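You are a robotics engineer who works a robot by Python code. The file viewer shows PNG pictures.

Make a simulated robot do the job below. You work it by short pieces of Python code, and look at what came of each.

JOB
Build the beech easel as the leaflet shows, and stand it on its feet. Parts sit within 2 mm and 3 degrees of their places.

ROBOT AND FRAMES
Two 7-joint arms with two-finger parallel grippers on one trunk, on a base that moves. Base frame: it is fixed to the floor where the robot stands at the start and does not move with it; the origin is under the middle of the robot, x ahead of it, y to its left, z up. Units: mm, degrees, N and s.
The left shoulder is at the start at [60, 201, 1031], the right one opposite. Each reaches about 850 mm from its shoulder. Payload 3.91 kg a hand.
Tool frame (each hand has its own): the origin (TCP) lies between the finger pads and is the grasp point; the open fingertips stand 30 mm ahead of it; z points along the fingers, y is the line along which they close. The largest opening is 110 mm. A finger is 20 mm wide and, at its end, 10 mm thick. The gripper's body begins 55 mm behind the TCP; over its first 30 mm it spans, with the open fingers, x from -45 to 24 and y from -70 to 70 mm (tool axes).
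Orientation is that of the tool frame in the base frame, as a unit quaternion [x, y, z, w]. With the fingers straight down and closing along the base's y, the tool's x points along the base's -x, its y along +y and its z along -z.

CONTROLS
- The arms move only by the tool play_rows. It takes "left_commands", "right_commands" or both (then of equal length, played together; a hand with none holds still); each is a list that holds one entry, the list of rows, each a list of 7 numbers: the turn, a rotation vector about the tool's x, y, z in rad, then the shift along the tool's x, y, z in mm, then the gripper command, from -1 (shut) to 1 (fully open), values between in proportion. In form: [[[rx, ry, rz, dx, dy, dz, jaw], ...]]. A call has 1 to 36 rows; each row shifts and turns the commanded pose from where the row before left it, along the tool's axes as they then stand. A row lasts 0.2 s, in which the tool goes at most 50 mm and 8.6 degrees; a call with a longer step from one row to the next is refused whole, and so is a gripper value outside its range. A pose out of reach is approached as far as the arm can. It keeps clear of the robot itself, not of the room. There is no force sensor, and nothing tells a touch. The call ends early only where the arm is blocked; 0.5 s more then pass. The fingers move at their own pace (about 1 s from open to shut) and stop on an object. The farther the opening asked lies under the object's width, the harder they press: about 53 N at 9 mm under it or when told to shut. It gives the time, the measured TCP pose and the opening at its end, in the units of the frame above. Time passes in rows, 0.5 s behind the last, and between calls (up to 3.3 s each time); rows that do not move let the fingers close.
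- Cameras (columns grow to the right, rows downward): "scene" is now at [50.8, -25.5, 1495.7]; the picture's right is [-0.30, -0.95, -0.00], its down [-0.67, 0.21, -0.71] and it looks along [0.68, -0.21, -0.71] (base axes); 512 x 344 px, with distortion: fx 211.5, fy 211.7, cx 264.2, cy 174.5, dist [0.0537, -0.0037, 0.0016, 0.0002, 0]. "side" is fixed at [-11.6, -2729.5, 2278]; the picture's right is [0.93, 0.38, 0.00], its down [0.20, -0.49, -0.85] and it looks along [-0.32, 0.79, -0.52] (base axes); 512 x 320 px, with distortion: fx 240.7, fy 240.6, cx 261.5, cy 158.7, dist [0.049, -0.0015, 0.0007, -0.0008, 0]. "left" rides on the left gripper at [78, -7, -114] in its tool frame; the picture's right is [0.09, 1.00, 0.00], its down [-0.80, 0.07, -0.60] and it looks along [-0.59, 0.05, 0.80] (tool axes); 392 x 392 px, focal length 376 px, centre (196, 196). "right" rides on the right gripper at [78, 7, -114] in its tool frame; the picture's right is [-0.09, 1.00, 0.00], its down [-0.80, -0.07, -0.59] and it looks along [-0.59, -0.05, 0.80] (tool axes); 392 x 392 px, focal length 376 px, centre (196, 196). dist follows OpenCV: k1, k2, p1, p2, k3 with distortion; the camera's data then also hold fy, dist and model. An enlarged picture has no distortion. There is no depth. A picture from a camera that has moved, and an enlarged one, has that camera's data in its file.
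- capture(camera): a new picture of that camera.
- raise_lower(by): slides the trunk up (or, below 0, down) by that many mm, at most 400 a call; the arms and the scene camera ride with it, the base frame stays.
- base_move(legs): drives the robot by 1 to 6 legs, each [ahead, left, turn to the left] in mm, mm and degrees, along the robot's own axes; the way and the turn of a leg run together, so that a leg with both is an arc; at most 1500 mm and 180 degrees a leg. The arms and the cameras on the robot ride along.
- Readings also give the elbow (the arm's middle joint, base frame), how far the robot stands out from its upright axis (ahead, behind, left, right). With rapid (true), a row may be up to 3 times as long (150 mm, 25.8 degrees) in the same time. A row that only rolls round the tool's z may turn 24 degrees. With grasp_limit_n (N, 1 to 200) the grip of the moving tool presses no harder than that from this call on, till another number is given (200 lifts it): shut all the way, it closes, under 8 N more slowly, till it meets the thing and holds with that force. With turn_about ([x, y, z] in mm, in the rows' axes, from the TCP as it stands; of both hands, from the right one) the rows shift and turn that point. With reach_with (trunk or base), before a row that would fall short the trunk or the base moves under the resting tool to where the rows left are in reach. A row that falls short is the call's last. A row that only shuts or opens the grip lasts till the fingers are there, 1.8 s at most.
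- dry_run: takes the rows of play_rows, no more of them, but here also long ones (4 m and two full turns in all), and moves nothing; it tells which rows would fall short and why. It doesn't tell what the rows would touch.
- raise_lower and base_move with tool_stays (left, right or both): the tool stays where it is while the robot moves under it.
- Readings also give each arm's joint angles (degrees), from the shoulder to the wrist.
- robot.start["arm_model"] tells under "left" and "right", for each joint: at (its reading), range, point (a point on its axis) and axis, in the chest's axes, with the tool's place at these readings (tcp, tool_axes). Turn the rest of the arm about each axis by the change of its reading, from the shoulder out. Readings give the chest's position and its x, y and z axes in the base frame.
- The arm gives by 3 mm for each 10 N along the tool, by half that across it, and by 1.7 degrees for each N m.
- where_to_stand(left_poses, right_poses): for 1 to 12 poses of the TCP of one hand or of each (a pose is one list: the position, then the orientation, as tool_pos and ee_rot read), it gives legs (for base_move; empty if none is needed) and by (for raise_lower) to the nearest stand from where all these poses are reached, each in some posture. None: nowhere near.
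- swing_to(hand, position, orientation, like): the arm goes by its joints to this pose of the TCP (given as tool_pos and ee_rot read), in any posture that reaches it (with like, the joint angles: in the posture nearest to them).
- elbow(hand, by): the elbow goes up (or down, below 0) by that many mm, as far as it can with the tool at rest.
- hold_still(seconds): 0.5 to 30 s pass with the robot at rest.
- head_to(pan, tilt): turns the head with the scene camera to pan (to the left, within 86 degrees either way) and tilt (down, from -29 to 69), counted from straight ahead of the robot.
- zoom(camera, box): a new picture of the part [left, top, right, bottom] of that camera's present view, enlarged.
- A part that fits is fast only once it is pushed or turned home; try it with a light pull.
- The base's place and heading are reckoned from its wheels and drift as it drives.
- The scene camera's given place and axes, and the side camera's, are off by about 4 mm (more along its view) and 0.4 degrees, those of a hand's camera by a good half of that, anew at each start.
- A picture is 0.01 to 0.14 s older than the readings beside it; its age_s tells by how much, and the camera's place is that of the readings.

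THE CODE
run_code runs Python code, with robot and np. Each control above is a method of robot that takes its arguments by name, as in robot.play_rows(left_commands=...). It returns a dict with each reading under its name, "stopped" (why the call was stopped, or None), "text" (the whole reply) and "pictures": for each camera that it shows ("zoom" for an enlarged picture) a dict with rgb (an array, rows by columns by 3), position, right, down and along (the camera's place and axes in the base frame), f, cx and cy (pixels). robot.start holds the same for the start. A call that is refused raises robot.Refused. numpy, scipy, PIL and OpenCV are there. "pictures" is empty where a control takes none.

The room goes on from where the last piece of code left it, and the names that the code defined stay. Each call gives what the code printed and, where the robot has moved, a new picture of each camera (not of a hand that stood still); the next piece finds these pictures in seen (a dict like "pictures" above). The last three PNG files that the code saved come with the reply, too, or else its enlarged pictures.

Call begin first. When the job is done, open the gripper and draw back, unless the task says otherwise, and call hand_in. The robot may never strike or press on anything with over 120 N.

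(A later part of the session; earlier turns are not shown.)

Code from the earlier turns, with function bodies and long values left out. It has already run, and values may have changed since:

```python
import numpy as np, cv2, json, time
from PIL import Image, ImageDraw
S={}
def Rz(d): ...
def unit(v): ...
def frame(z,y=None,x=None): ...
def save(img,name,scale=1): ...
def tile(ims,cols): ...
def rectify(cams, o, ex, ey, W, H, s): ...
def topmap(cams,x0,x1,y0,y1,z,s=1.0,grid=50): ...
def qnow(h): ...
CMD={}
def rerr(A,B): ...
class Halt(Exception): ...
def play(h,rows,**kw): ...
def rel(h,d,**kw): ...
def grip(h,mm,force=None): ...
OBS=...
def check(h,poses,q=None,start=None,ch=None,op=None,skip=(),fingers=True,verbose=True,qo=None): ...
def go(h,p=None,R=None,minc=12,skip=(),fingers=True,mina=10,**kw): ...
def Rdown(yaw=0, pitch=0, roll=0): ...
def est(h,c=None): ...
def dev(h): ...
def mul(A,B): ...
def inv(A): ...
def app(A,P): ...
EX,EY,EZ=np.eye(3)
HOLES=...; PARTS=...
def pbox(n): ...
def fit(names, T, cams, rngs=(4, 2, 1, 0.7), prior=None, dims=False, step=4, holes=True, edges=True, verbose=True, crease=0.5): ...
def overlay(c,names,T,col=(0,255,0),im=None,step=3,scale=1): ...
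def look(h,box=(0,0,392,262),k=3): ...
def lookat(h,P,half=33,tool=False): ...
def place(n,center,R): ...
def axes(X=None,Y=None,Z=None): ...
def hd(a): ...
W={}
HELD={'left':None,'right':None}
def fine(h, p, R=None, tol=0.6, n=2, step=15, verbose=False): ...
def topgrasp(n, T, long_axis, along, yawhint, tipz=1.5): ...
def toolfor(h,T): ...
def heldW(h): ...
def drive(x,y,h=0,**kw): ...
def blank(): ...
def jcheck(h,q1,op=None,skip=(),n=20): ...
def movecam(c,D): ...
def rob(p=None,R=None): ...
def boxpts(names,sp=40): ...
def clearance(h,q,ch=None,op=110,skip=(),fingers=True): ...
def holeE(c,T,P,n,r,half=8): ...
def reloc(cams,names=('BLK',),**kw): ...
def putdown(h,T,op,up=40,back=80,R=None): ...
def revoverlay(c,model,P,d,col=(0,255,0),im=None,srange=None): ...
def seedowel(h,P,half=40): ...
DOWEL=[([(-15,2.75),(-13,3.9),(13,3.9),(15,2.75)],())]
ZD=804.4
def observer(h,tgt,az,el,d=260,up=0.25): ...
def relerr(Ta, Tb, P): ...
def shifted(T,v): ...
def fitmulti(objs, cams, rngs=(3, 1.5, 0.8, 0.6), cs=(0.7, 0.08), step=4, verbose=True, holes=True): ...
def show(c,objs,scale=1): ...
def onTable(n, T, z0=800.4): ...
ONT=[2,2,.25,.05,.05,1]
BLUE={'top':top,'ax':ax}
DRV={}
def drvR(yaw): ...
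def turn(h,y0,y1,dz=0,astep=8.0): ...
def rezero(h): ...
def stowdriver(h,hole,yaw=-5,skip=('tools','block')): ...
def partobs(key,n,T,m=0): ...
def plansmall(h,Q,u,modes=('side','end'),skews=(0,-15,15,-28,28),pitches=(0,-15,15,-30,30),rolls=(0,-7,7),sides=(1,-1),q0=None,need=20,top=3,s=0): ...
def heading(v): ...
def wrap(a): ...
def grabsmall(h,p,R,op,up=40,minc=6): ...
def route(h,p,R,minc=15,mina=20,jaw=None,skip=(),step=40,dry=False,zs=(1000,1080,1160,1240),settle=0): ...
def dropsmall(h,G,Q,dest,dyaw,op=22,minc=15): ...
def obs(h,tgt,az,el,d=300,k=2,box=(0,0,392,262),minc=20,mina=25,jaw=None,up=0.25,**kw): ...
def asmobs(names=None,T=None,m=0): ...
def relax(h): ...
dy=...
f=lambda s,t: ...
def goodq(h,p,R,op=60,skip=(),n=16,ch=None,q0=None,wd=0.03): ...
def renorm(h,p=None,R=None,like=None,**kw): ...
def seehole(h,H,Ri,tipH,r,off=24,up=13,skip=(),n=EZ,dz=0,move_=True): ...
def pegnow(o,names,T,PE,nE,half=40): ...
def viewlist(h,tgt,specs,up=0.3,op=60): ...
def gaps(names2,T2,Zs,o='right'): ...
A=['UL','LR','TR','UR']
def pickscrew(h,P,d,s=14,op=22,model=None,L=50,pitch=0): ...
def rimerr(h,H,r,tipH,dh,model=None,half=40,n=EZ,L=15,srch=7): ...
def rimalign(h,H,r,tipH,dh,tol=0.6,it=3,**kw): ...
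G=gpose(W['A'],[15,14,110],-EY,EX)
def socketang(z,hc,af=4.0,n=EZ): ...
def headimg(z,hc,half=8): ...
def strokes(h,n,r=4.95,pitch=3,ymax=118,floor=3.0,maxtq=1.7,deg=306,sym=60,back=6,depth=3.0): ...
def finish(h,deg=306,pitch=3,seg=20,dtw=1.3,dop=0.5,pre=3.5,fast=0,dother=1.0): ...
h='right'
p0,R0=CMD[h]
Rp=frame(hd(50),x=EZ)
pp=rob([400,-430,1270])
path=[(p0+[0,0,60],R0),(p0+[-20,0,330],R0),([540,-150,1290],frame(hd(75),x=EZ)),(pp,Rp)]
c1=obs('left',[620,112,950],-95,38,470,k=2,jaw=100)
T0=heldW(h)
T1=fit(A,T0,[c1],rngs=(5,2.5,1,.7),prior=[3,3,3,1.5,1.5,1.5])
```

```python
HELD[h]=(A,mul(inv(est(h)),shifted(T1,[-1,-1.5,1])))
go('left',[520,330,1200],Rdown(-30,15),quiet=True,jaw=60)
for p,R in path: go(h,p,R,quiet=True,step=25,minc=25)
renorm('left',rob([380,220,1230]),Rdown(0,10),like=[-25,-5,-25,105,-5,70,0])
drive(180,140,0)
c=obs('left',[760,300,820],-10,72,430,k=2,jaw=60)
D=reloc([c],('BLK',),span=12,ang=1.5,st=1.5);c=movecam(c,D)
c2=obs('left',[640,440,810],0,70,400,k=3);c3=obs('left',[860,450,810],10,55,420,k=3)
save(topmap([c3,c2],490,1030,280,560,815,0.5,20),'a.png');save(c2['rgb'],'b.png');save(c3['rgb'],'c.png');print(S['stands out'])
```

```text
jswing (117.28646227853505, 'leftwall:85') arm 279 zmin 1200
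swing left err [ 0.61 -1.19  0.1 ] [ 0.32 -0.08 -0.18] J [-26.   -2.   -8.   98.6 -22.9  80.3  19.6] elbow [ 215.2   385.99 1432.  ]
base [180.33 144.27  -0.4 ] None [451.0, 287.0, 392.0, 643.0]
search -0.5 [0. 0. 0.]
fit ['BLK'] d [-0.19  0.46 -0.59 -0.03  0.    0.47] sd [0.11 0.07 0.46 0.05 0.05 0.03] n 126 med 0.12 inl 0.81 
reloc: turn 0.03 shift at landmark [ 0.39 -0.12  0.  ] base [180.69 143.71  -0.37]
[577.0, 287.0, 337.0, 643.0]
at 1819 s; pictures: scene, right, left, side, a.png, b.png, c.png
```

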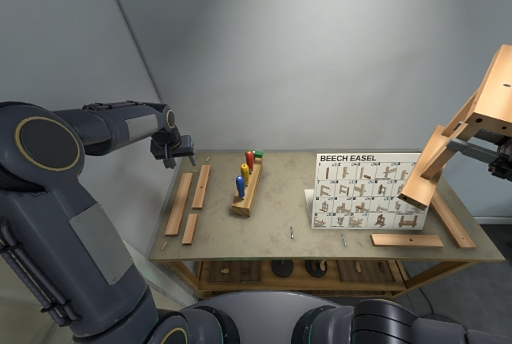

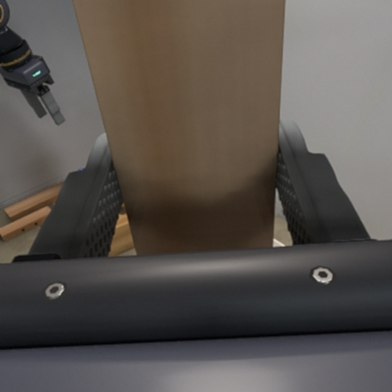

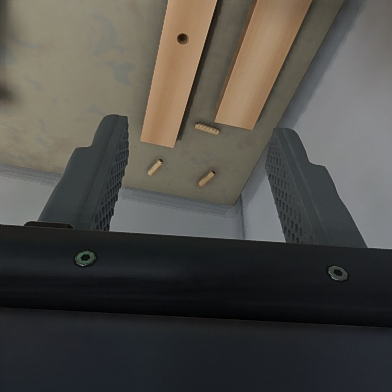

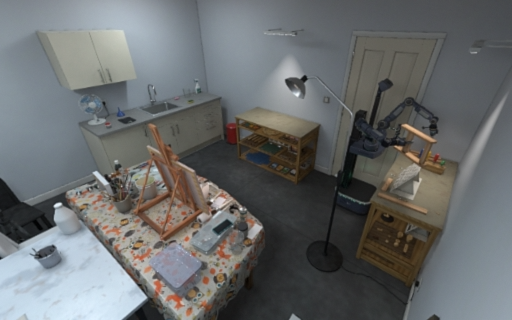

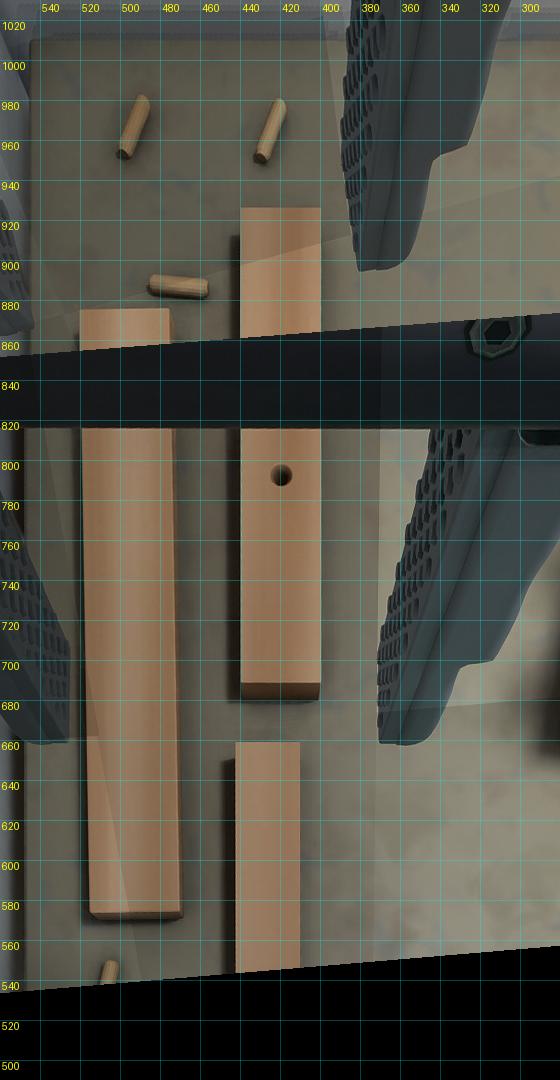

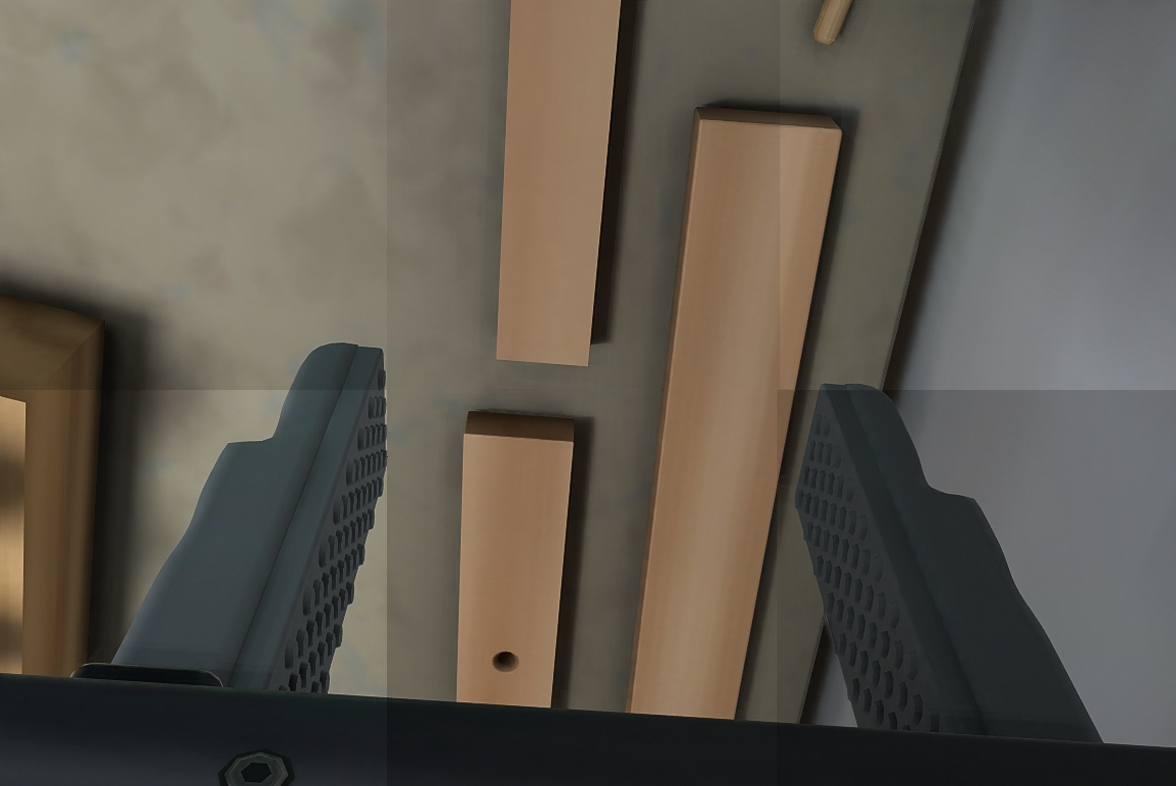

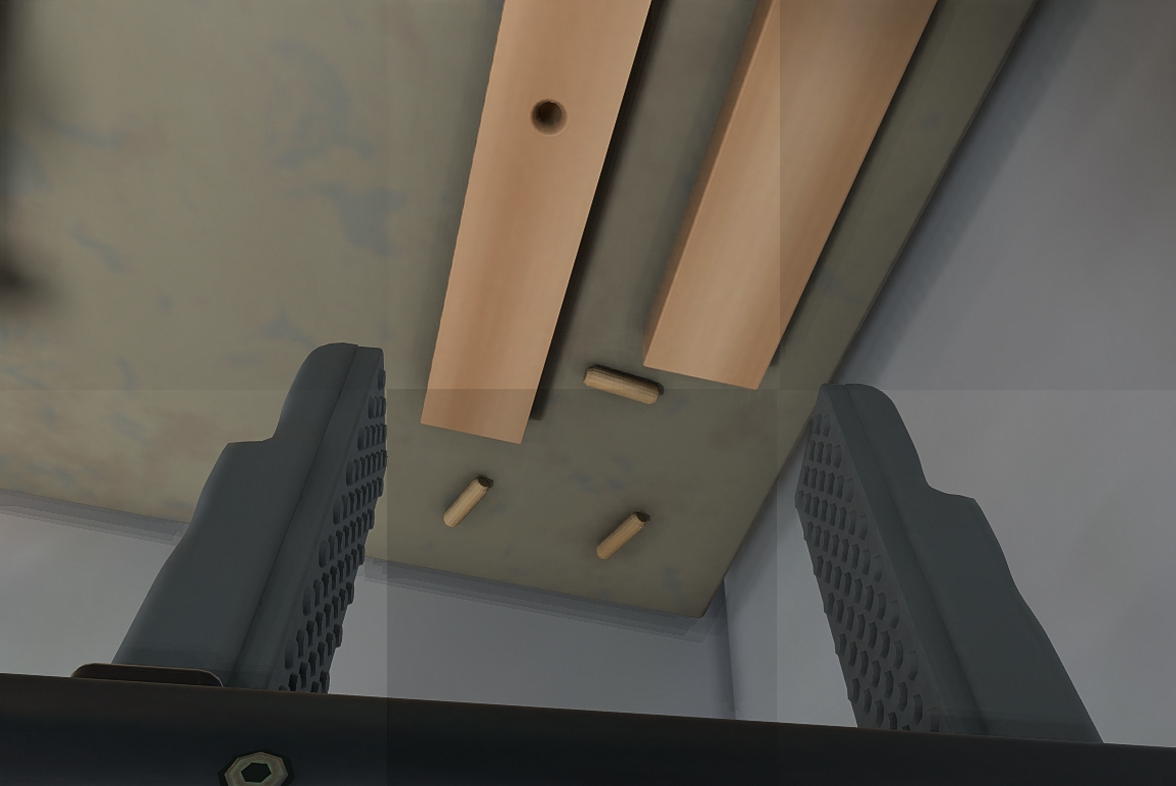

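```python
c4=obs('left',[620,440,810],65,38,360,k=3,jaw=100);c5=obs('left',[780,450,810],35,40,400,k=3)
print(PARTS['LE'],PARTS['CL'],PARTS['FL'])
PARTS['LE']=[[-150,-73,42],[150,-28,58]];PARTS['CL']=[[-60,-60,411],[60,-28,429]];PARTS['FL']=[[-130,-120,-18],[-90,120,0]]
W['LE']=place('LE',[724,495.5,808.4],axes(X=hd(1),Z=EZ));W['CL']=place('CL',[598,426.5,809.4],axes(X=hd(180),Z=EZ));W['FL']=place('FL',[806,420,809.4],axes(Y=hd(180),Z=-EZ))
cams=[c2,c3,c4,c5]
Ts,cs=fitmulti([(n,W[n],[3,3,1,.1,.1,1]) for n in ('LE','CL','FL')],cams,rngs=(4,2,1),step=4)
for n,T in zip(('LE','CL','FL'),Ts): W[n]=fit(n,T,cs,rngs=(3,1.5,.8,.6),prior=[2,2,2,.1,.1,.5],dims=True,step=3);print(app(W[n],pbox(n).mean(0)))
save(show(cs[2],list(zip(('LE','CL','FL'),Ts))),'a.png');save(show(cs[3],list(zip(('LE','CL','FL'),Ts))),'b.png')
```

```text
[[-150, -74, 42], [150, -28, 58]] [[-60, -60, 410], [60, -28, 430]] [[-130, -120, -20], [-90, 120, 0]]
  obj ['LE'] d [-1.22 -1.66  3.23  0.06  0.04 -0.03] n 626 med 0.15 inl 0.90
  obj ['CL'] d [-0.03 -0.56  1.44  0.02  0.01  0.05] n 173 med 0.09 inl 0.99
  obj ['FL'] d [ 0.19 -0.59  1.02  0.05  0.02 -0.01] n 503 med 0.08 inl 0.94
  cams [[0.68, -0.27, -1.4, -0.03, 0.0, 0.0], [0.12, -0.26, -0.72, -0.04, 0.01, 0.02], [-0.2, 0.52, -0.34, -0.03, 0.02, 0.03], [-0.54, 0.16, -0.32, -0.05, 0.0, -0.02]]
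fit ['LE'] d [ 0.42  0.22 -2.4   0.53  0.01 -0.04] sd [0.05 0.02 0.03 0.06 0.02 0.02] n 880 med 0.06 inl 0.99 dims [299.71  45.23  19.98]
[723.2  494.05 809.23]
fit ['CL'] d [ 0.02  0.01 -1.76  0.08  0.03 -0.  ] sd [0.05 0.03 0.05 0.1  0.06 0.05] n 258 med 0.05 inl 1.00 dims [120.18  32.24  21.27]
[597.99 425.96 809.09]
fit ['FL'] d [-1.    0.   -1.65  0.3   0.02 -0.01] sd [0.08 0.02 0.05 0.08 0.04 0.02] n 684 med 0.11 inl 1.00 dims [ 40.28 236.17  20.7 ]
[805.19 419.41 808.77]
at 1823 s; pictures: scene, right, left, side, a.png, b.png
```

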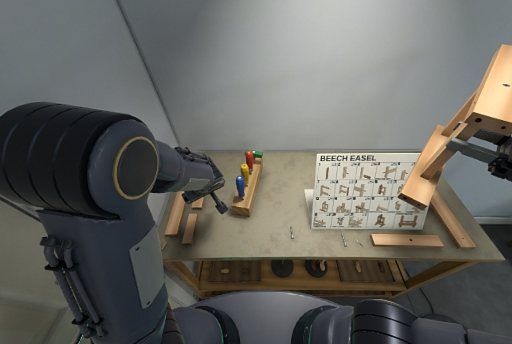

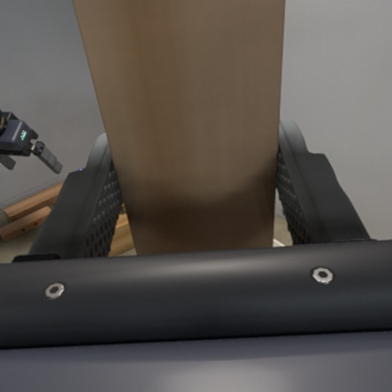

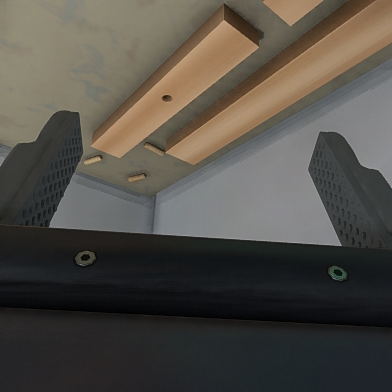

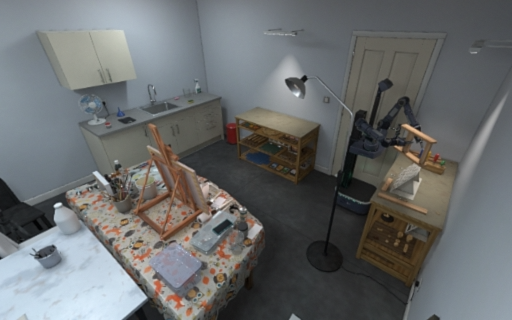

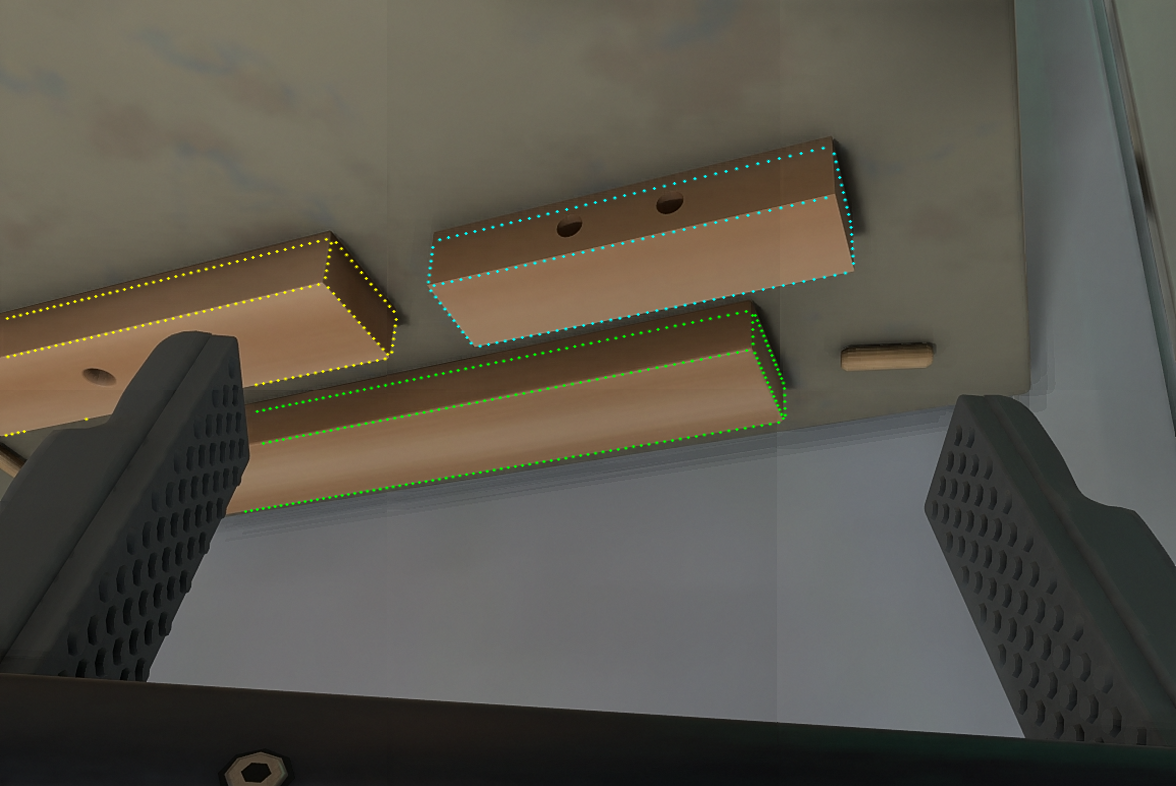

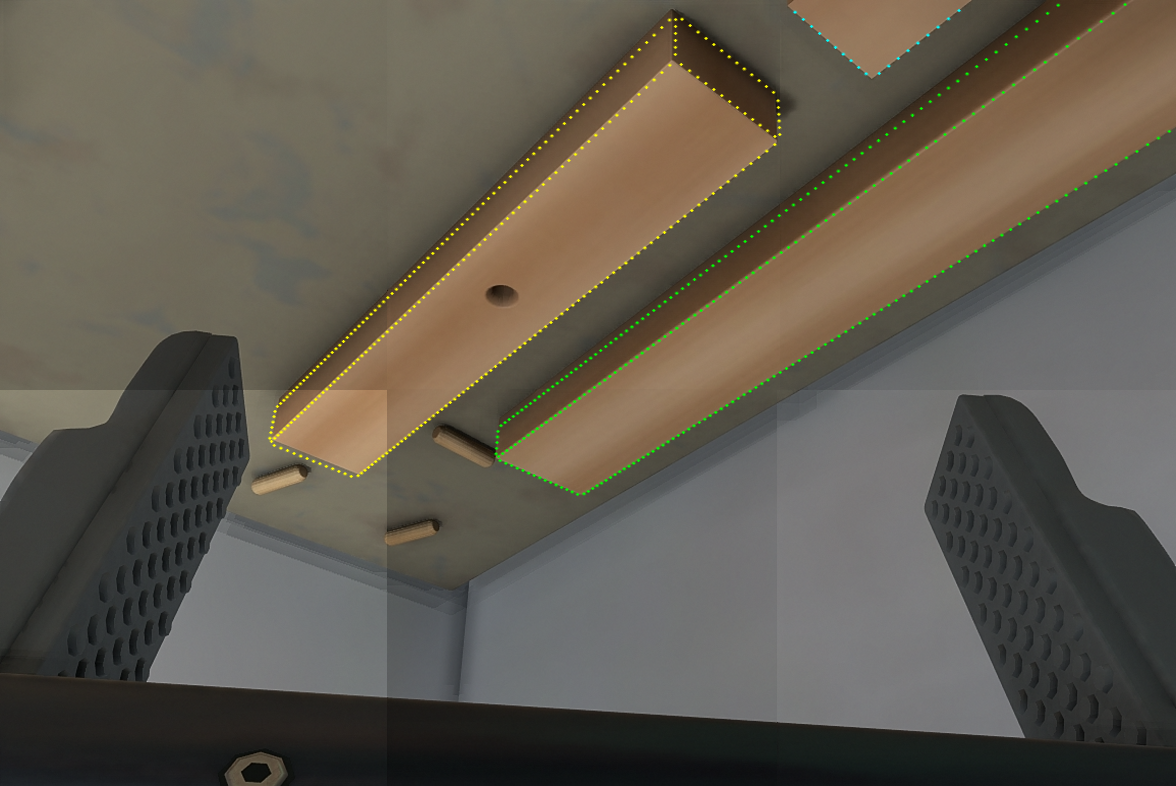

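```python
cen={n:app(W[n],pbox(n).mean(0)) for n in ('LE','CL','FL')}
PARTS['LE']=[[-150,-73,40],[150,-28,60]];PARTS['CL']=[[-60,-60,410],[60,-28,430]];PARTS['FL']=[[-130,-118,-20],[-90,118,0]];PARTS['FR']=[[90,-118,-20],[130,118,0]]
for n in cen: W[n]=onTable(n,place(n,cen[n],W[n][1]))
Ts,cs=fitmulti([(n,W[n],ONT) for n in ('LE','CL','FL')],cams,rngs=(2,1,.7),step=3,cs=(1.2,.1))
for n,T in zip(('LE','CL','FL'),Ts): W[n]=T;partobs(n,n,T)
for X in (-15,15): print(holeE(cs[2],W['CL'],[X,-28,420],[0,1,0],4,5))
for c in cs: print(holeE(c,W['FL'],[-110,15,-20],[0,0,-1],5.35,5))
p,R=topgrasp('LE',W['LE'],0,-10,0);print(p);check('left',[([700,450,1000],R),(p+[0,0,60],R),(p,R)],op=60,skip=('table','LE'))
p,R=topgrasp('FL',W['FL'],1,15,0);print(p);check('left',[([700,450,1000],R),(p+[0,0,60],R),(p,R)],op=56,skip=('table','FL'))
print(OBS['leftwall'],qnow('left'))
```

```text
obj ['LE'] d [-0.21 -0.84 -0.28  0.05  0.02  0.04] n 888 med 0.03 inl 0.97
  obj ['CL'] d [-0.39 -0.76  0.33  0.01 -0.    0.03] n 256 med 0.09 inl 0.98
  obj ['FL'] d [-1.03 -0.7   0.08  0.03 -0.02  0.01] n 683 med 0.08 inl 0.98
  cams [[0.6, -0.8, -1.23, -0.07, -0.01, 0.01], [0.53, -1.0, -0.66, -0.0, 0.01, 0.01], [0.26, 1.63, 0.01, -0.16, 0.01, 0.08], [-0.8, 1.0, -0.97, -0.11, -0.09, -0.08]]
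(array([-14.83, -28.  , 419.46]), np.float64(3.79), 0.81)
(array([ 14.9 , -28.  , 419.46]), np.float64(3.81), 0.92)
(array([-109.9 ,   15.99,  -20.  ]), np.float64(5.07), 0.94)
(array([-109.82,   14.23,  -20.  ]), np.float64(5.22), 0.77)
(array([-109.13,   16.81,  -20.  ]), np.float64(5.1), 0.81)
(array([-109.33,   16.  ,  -20.  ]), np.float64(5.16), 1.0)
[712.99 493.04 831.5 ]
chk [ 700.  450. 1000.] ikerr 0.1 clear 52 leftwall:85 arm 279 [  4.  35.  -7.  85. -18.  58.   1.]
chk [713. 493. 892.] ikerr 0.0 clear 12 leftwall:14 arm 279 [ 13.  48.  -8.  80. -18.  47.  -4.]
chk [713. 493. 832.] ikerr 0.0 clear 12 leftwall:14 arm 279 [ 15.  55.  -8.  79. -19.  41.  -4.]
[789.16 418.7  831.5 ]
chk [ 700.  450. 1000.] ikerr 0.2 clear 52 leftwall:85 arm 279 [  4.  35.  -7.  85. -18.  58.   0.]
chk [789. 419. 892.] ikerr 0.0 clear 44 LE:f arm 279 [  5.  59.  -6.  63. -17.  56.   2.]
chk [789. 419. 832.] ikerr 0.0 clear 15 LE:f arm 279 [  7.  66.  -7.  61. -18.  51.   2.]
(array([   0.,  660., 1000.]), array([[1., 0., 0.],
       [0., 1., 0.],
       [0., 0., 1.]]), array([3000.,  100., 2000.])) [-48.   34.  -43.3 119.4 -44.4  23.8  83.8]
at 1823 s; pictures: none, as the robot has not moved
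```

```python
HOLES['CL']=[((X,-28,420),(0,1,0),3.9) for X in (-15,15)];HOLES['LE']=[((X,-28,50),(0,1,0),3.9) for X in (-110,110)]
HOLES['FL']=[((-110,15,-20),(0,0,-1),5.2),((-110,-15,0),(0,0,1),3.9),((-110,15,0),(0,0,1),3.5)];HOLES['FR']=[((110,15,-20),(0,0,-1),5.2),((110,-15,0),(0,0,1),3.9),((110,15,0),(0,0,1),3.5)]
src='''
def shiftpart(h,n,axis,alongv,yawhint,op,cen,dyaw,minc=15,look_=True,zs=(960,1020,1100,1180)):
    OBS.pop(n,None);p,R=topgrasp(n,W[n],axis,alongv,yawhint)
    route(h,p+[0,0,90],R,jaw=op,minc=minc,settle=1);rezero(h)
    go(h,p+[0,0,45],R,quiet=True,minc=6);fine(h,p+[0,0,28],R);rel(h,[0,0,-28],step=12,settle=1,quiet=True)
    w=grip(h,0);play(h,[[0,0,0,0,0,0,-1]]);HELD[h]=(n,mul(inv(est(h)),W[n]))
    rel(h,[0,0,15],step=6,quiet=True);rel(h,[0,0,45],step=20,quiet=True)
    if cen is None: return w
    T=place(n,[cen[0],cen[1],app(W[n],pbox(n).mean(0))[2]],Rz(dyaw)@W[n][1]);p,R=toolfor(h,T)
    route(h,p+[0,0,70],R,minc=minc,zs=zs,step=30);rezero(h)
    W[n]=onTable(n,putdown(h,T,op,up=25));partobs(n,n,W[n]);return w
'''
open('/workdir/lib51.py','w').write(src);exec(src)
h='left';renorm(h,[600,380,1080],Rdown(0,5),like=[-10,20,-15,100,-10,60,0])
shiftpart(h,'CL',0,0,0,48,(545,-65),-90)
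shiftpart(h,'FL',1,0,0,56,(704,120),0)
```

```text
Traceback (most recent call last):
  File "code198", line 16, in <module>
    h='left';renorm(h,[600,380,1080],Rdown(0,5),like=[-10,20,-15,100,-10,60,0])
             ~~~~~~^^^^^^^^^^^^^^^^^^^^^^^^^^^^^^^^^^^^^^^^^^^^^^^^^^^^^^^^^^^^
Halt: no swing
at 1823 s; pictures: none, as the robot has not moved
```

```python
print(clearance(h,qnow(h)),CMD[h][0])
go(h,[600,370,1100],Rdown(10,10),jaw=48,quiet=True);print(qnow(h),S['left_elbow'])
for o in goodq(h,CMD[h][0],CMD[h][1],48)[:4]: print(o[1].round(),o[2],jcheck(h,o[1]))
```

```text
(28.64233346991149, 'tools:f') [ 636.    340.82 1000.66]
[-29.7   9.9 -24.9 110.3 -22.5  54.4  26.1] [400.6, 335.1, 1440.0]
[-30.  10. -25. 110. -22.  55.  26.] (72.82086060839174, 'leftwall:85') ((71.43695495839961, 'leftwall:85'), 278.84980127368107, np.float64(1099.5688830752115))
[-32.  11. -27. 110. -22.  54.  26.] (75.19530277094282, 'leftwall:85') ((71.43695495839961, 'leftwall:85'), 278.8489162206528, np.float64(1099.5688830752115))
[-27.  10. -22. 110. -23.  55.  27.] (69.71382183993376, 'leftwall:85') ((69.71382183993376, 'leftwall:85'), 278.84980127368107, np.float64(1099.5688830752115))
[-19.  10. -13. 110. -25.  56.  28.] (62.02590461945846, 'leftwall:85') ((62.02590461945846, 'leftwall:85'), 278.84980127368107, np.float64(1099.4752980959763))
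at 1825 s; pictures: scene, right, left, side
```

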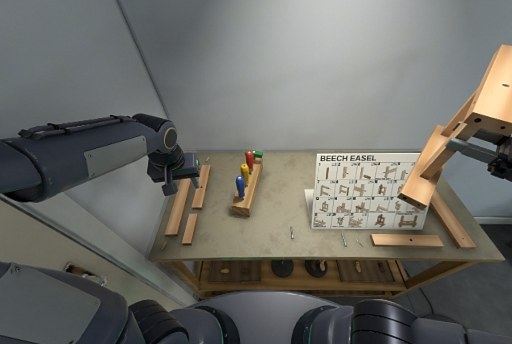

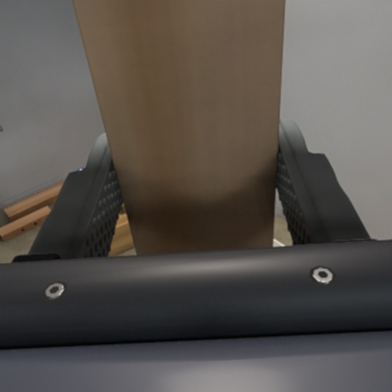

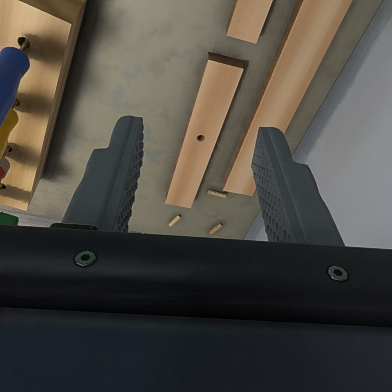

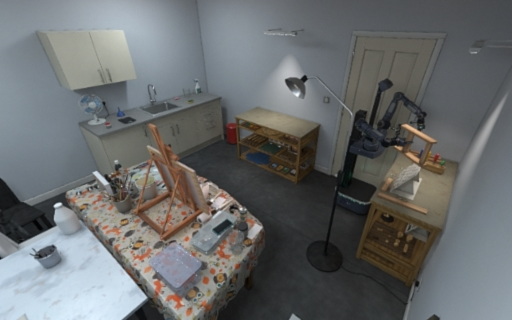

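```python
shiftpart(h,'FL',1,0,0,56,(704,120),0)
shiftpart(h,'CL',0,0,0,48,None,0)
cF=app(W['FL'],pbox('FL').mean(0));T=place('CL',[680,cF[1],830.4],W['CL'][1]);p,R=toolfor(h,T)
route(h,p+[0,0,70],R,step=30);rezero(h)
OBS.pop('FL');W['CL']=onTable('CL',putdown(h,T,48,up=25),820.4);partobs('FL','FL',W['FL']);partobs('CL','CL',W['CL'])
c=look(h,(0,0,392,262),2);save(show(c,[('FL',W['FL']),('CL',W['CL'])]),'a.png')
```

```text
left opening 39.3
touch after 5 give 1.7
left opening 55.3
left opening 31.2
touch after 3 give 1.5
left opening 47.9
at 1878 s; pictures: scene, left, side, a.png
```

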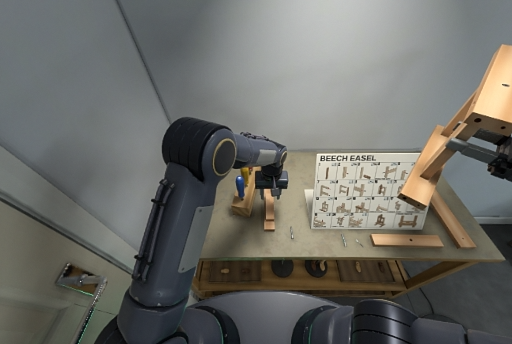

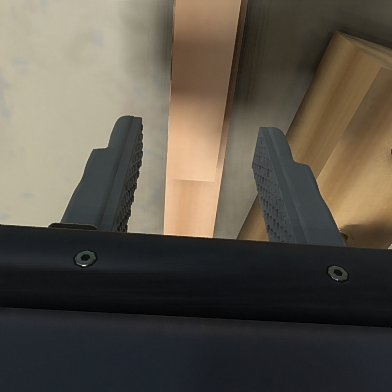

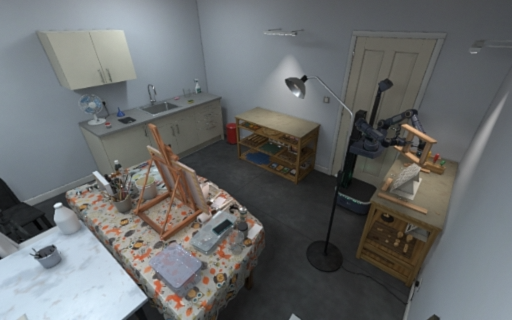

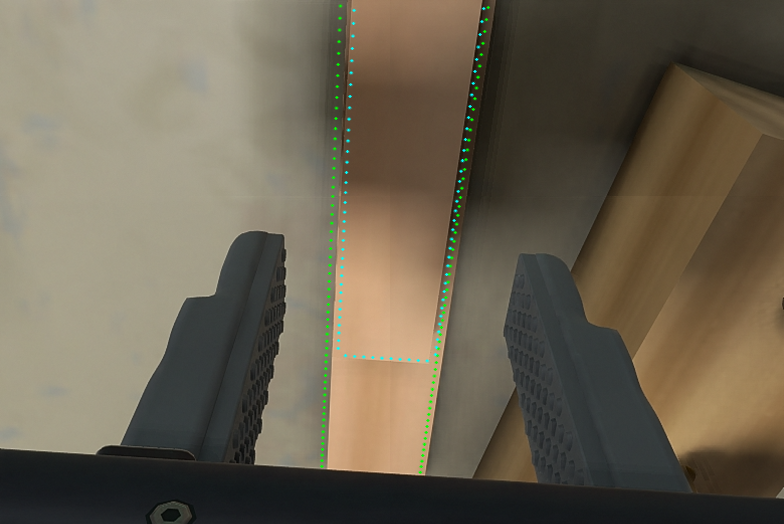

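```python
shiftpart(h,'LE',0,-8,0,60,None,0);print(S['left_opening'])
go(h,CMD[h][0]+[-40,-90,30],quiet=True,minc=8)
go(h,[560,380,960],quiet=True)
T=place('LE',[530,105,810.4],Rz(-91)@W['LE'][1]);p,R=toolfor(h,T)
route(h,p+[0,0,70],R,step=30,minc=25,zs=(1000,1060,1120));rezero(h)
W['LE']=onTable('LE',putdown(h,T,60,up=25));partobs('LE','LE',W['LE'])
```

```text
left opening 44.6
44.6
touch after 2 give 1.3
left opening 59.8
at 1909 s; pictures: scene, left, side
```

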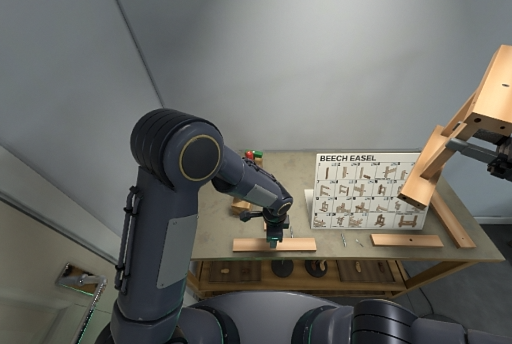

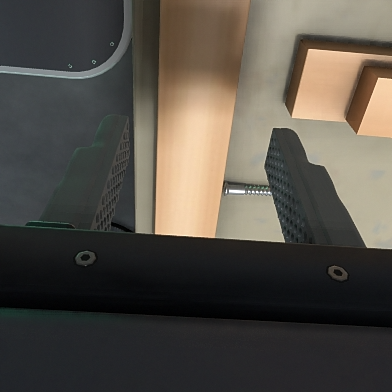

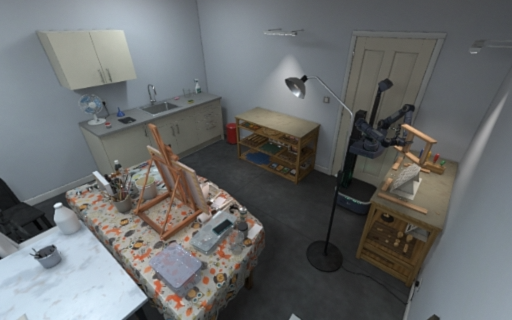

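```python
src='''
def plandowel(h,Qg,views,**kw):
    Qg=np.array([Qg[0],Qg[1],ZD]);last=None
    for az,el,d in views:
        try: p,R=observer(h,Qg,az,el,d,0.3);route(h,p,R,minc=20,settle=2,jaw=44);break
        except Halt as e: last=e
    else: raise last
    rezero(h);Q,u,z=seedowel(h,Qg);print('dowel',Q,heading(u));save(revoverlay(z,DOWEL,Q,u),'a.png')
    return Q,u,plansmall(h,Q,u,**kw)
def dodowel(h,Q,u,o,dest,hdg,up=40):
    p,R,op=o[7],o[8],o[6]
    route(h,p+[0,0,up],R,jaw=op,minc=10,settle=1);rezero(h)
    w,G=grabsmall(h,p,R,op,up=up)
    z=lookat(h,[0,0,28],60,tool=True);save(z['rgb'],'b.png')
    if w<3: raise Halt('missed')
    if o[1]=='side': u=G[1][:,0].copy();u[2]=0;u=unit(u)
    else: u=G[1][:,1].copy();u[2]=0;u=unit(u)
    return w,G,u
'''
open('/workdir/lib52.py','w').write(src);exec(src)
go(h,[540,200,1000],Rdown(-30),quiet=True)
Q,u,o=plandowel(h,(537,512),[(30,62,300),(20,65,320)],pitches=(0,-15,15,-25,25),rolls=(0,-7,7,-12,12))
```

```text
left cmd [497.19 488.08 966.31] err [ 1.8   4.34 -1.72] ang [-0.23 -0.19 -0.21] open 43.7
fitrev d [ 0.02  0.07 -0.21 -0.02 -0.44] sd [0.12 0.08 0.27 0.1  0.18] n 120 med 0.05 inl 1.00
dowel [537.23 509.84 804.19] 167.2635639652159
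  plan ['end', 0, 25, 0, 1, 44] clear 25 leftwall:f [-20.  61. -50. 124.  17.  -6.  54.]
  plan ['end', 0, 15, 0, 1, 44] clear 19 leftwall:51 [-10.  51. -43. 122.  16.   1.  45.]
  plan ['side', -15, -25, -12, 1, 30.25] clear 21 leftwall:f [-11.  57. -37. 110. -29.  31. -15.]
at 1914 s; pictures: scene, right, left, side, a.png
```

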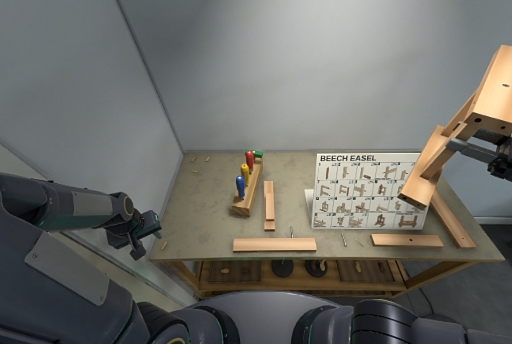

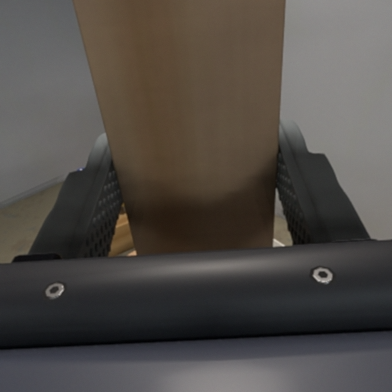

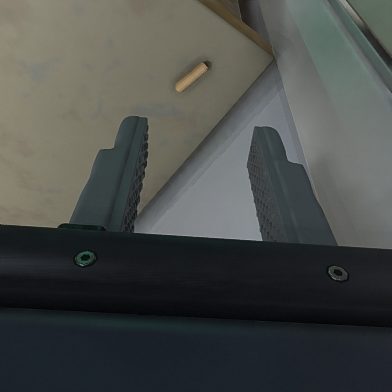

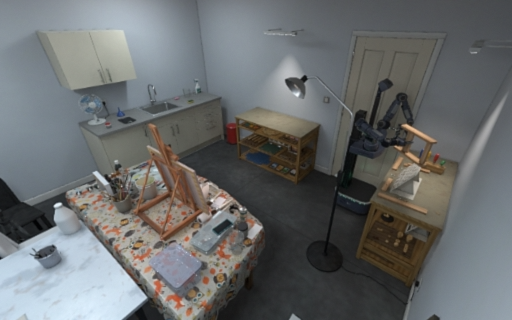

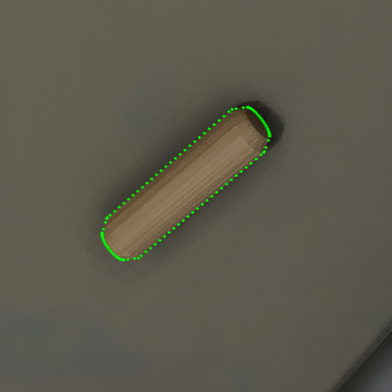

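```python
OBS['casing']=(np.array([430,552,1000.]),np.eye(3),np.array([55,12,1000.]))
w,G,u=dodowel(h,Q,u,o,None,0)
go(h,CMD[h][0]+[20,-100,20],quiet=True,minc=8)
dy=wrap(0-heading(u)+90)%180-90;print(dy)
dropsmall(h,G,Q,(603,222),dy,op=44)
c=look(h,(0,0,392,262),2);save(c['rgb'],'a.png')
```

```text
Traceback (most recent call last):
  File "code203", line 2, in <module>
    w,G,u=dodowel(h,Q,u,o,None,0)
          ~~~~~~~^^^^^^^^^^^^^^^^
Halt: no route (np.True_, -2.5502876039380453, 'casing:12', 275.2273389701717)
at 1914 s; pictures: none, as the robot has not moved
```

```python
rel(h,[20,-50,10],quiet=True,settle=1);rezero(h)
ca=obs(h,[470,555,830],75,35,330,k=3,jaw=100);cb=obs(h,[470,555,830],120,35,330,k=3)
save(ca['rgb'],'a.png');save(cb['rgb'],'b.png')
```

```text
Traceback (most recent call last):
  File "code204", line 2, in <module>
    ca=obs(h,[470,555,830],75,35,330,k=3,jaw=100);cb=obs(h,[470,555,830],120,35,330,k=3)
  File "code118", line 2, in obs
    p,R=observer(h,tgt,az,el,d,up);route(h,p,R,minc=minc,mina=mina,settle=2,jaw=jaw,**kw);rezero(h);return look(h,box,k)
                                   ~~~~~^^^^^^^^^^^^^^^^^^^^^^^^^^^^^^^^^^^^^^^^^^^^^^^^^
Halt: no route (np.False_, -4.061981297416622, 'platform', 234.14865560387057)
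at 1915 s; pictures: scene, left, side
```

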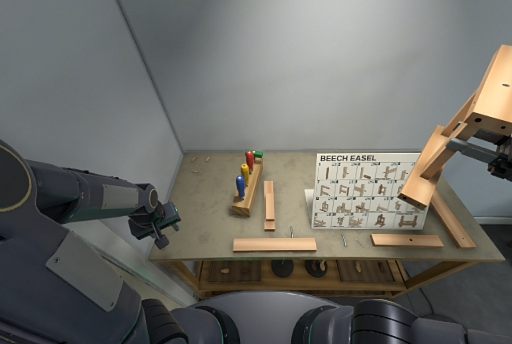

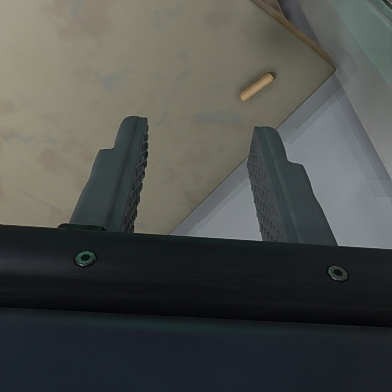

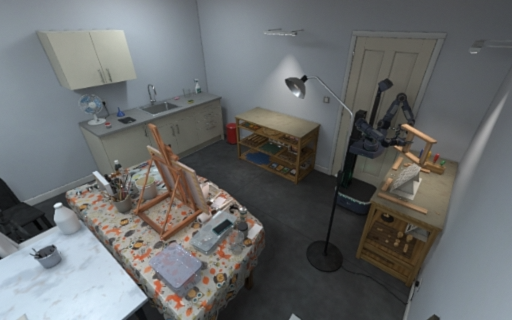

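```python
ca=look(h,(196,0,392,262),3);print(ca['position'],c4['position'])
def wallmap(c,y,x0=350,x1=560,z0=760,z1=900,s=0.4):
    im=Image.fromarray(rectify([c],[x0,y,z1],[1,0,0],[0,0,-1],int((x1-x0)/s),int((z1-z0)/s),s));d=ImageDraw.Draw(im)
    for x in range(x0,x1,20): d.line([((x-x0)/s,0),((x-x0)/s,12)],fill=(255,255,0));d.text(((x-x0)/s+2,12),str(x),fill=(255,255,0))
    return np.array(im)
save(tile([wallmap(c,560) for c in (ca,c4,c2)],1),'a.png',1.3)
```

```text
[ 439.98  387.78 1078.04] [ 508.54  178.11 1033.66]
at 1915 s; pictures: a.png
```

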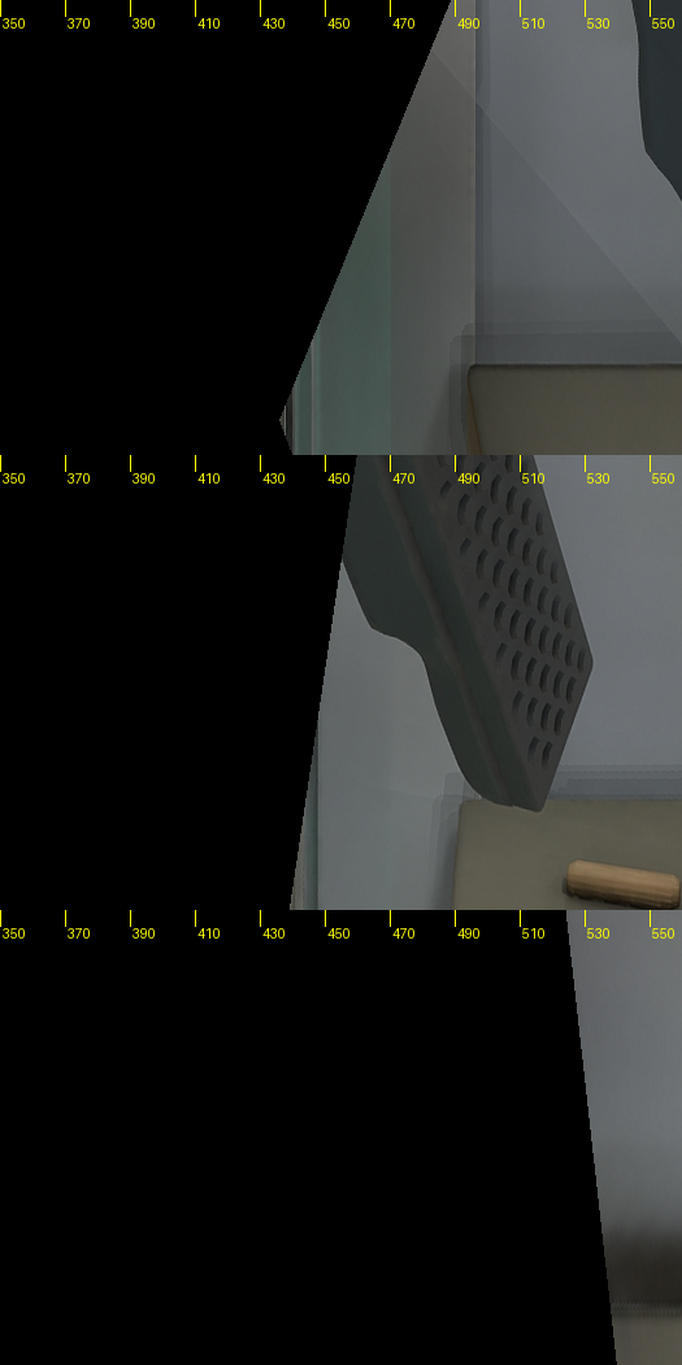

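```python
del OBS['casing']
w,G,u=dodowel(h,Q,u,o,None,0)
go(h,CMD[h][0]+[20,-100,20],quiet=True,minc=8)
dy=wrap(0-heading(u)+90)%180-90;print(dy)
dropsmall(h,G,Q,(603,222),dy,op=44)
c=look(h,(0,0,392,262),2);save(c['rgb'],'a.png')
```

```text
touch: travel 6 give 2.11 z-plan -1.62
xy err [ 0.33  0.79 -1.61]
left opening 29.7
left opening 28.9
12.949789760989319
left opening 44.1
at 1940 s; pictures: scene, right, left, side, b.png, a.png
```

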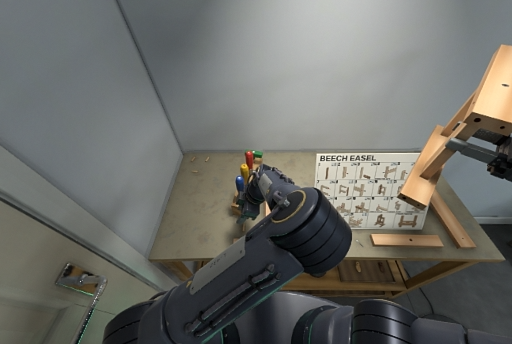

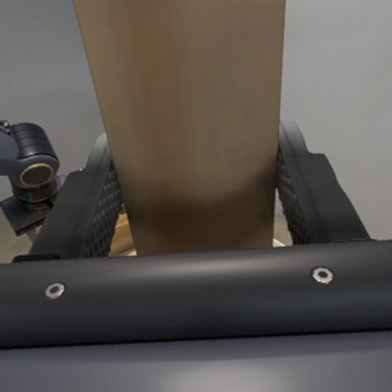

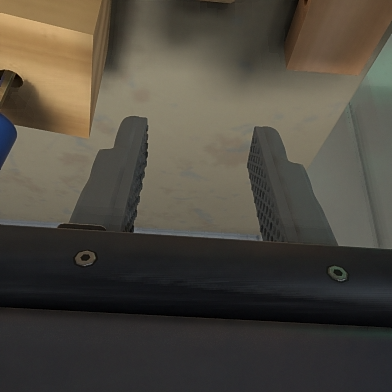

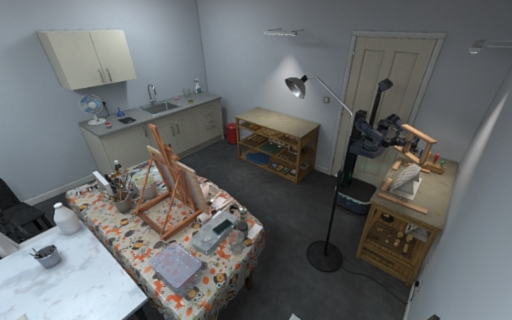

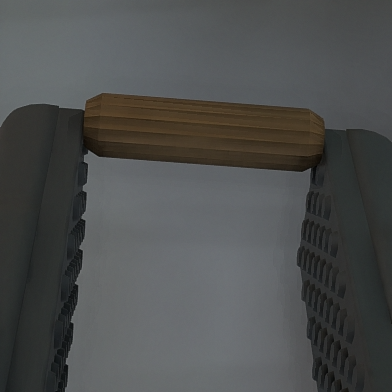

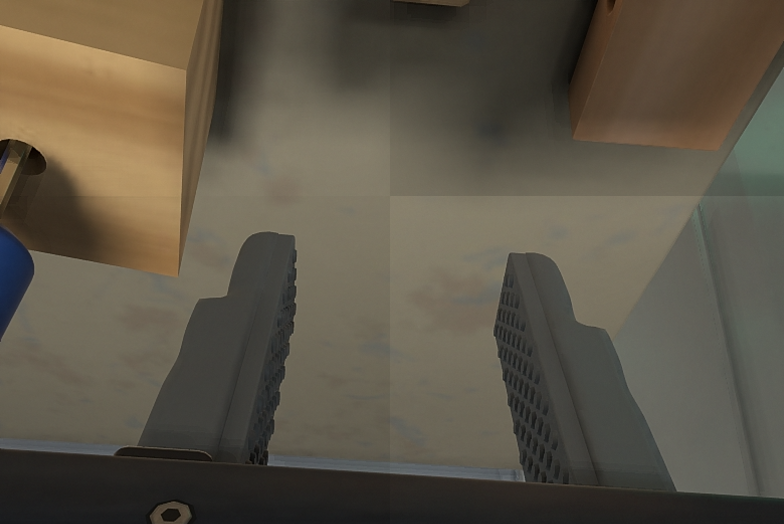

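```python
go(h,[590,300,1080],Rdown(30,20),quiet=True)
renorm(h,[680,400,1080],Rdown(0,25),like=[-20,20,-15,100,-10,50,10])
Q,u,o=plandowel(h,(898,474),[(0,45,300),(0,40,320)],pitches=(20,30,40,-20,-30,-40),modes=('end',))
```

```text
jswing (64.88714176097847, 'tools:f') arm 274 zmin 1058
swing left err [-0.34  0.17  0.3 ] [-0.1   0.15  0.27] J [-18.7  16.  -23.1 107.2 -20.7  33.1   9. ] elbow [ 328.57  427.54 1433.7 ]
fitrev d [ 0.3   0.02 -0.21 -0.01  1.11] sd [0.27 0.05 0.27 0.1  0.3 ] n 120 med 0.09 inl 1.00
dowel [896.   472.98 804.19] 85.1817726417976
  plan ['end', 0, 20, 0, 1, 44] clear 27 leftwall:44 [ 13.  73.  -7.  43.  -8.  40. -17.]
  plan ['end', 0, 30, 0, 1, 44] clear 26 leftwall:44 [ 16.  69.  -3.  56.  -9.  22. -19.]
  plan ['end', 0, -20, 0, -1, 44] clear 27 leftwall:2 [  0.  80. -48.  43.  46.  45. 142.]
at 1947 s; pictures: scene, left, side, a.png
```

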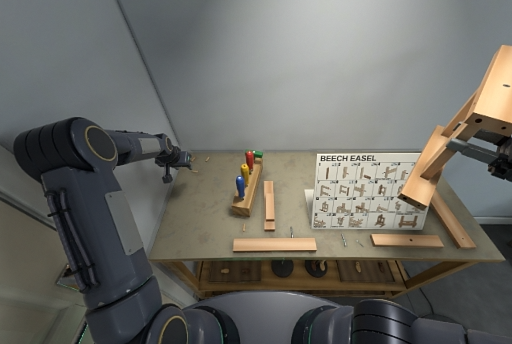

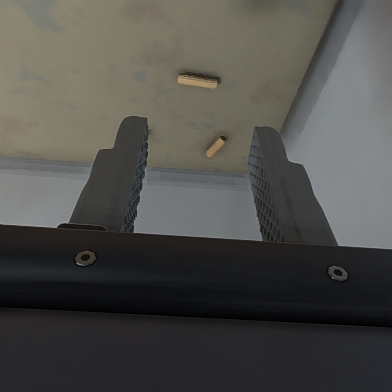

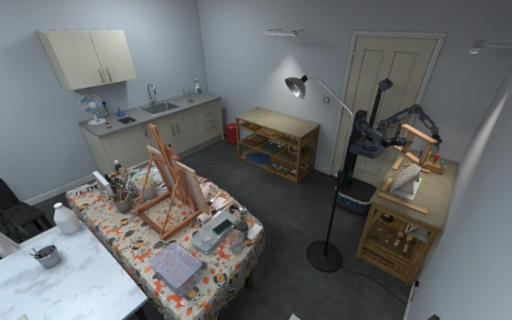

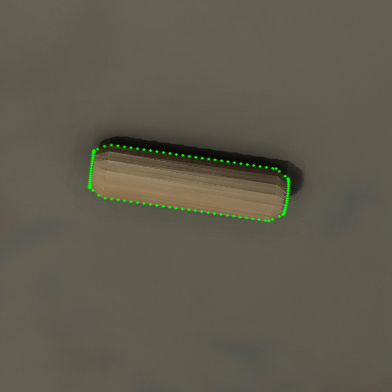

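```python
Q2=Q-[1.2,0,0];o=plansmall(h,Q2,u,pitches=(25,),modes=('end',),sides=(1,))
w,G,u=dodowel(h,Q2,u,o,None,0)
go(h,CMD[h][0]+[-150,-60,60],quiet=True,minc=12)
dy=180-heading(u)%180;print(dy)
dropsmall(h,G,Q,(603,183),dy,op=44)
rel(h,[0,-25,0],quiet=True,settle=1);c=look(h,(0,0,392,262),2);save(c['rgb'],'a.png')
```

```text
plan ['end', 0, 25, 0, 1, 44] clear 26 leftwall:44 [ 14.  71.  -5.  50.  -8.  31. -17.]
touch: travel 2 give 2.14 z-plan 0.31
xy err [-0.22  0.09  0.43]
left opening 29.1
left opening 28.9
94.98269663879087
left opening 43.8
at 1976 s; pictures: scene, right, left, side, b.png, a.png
```

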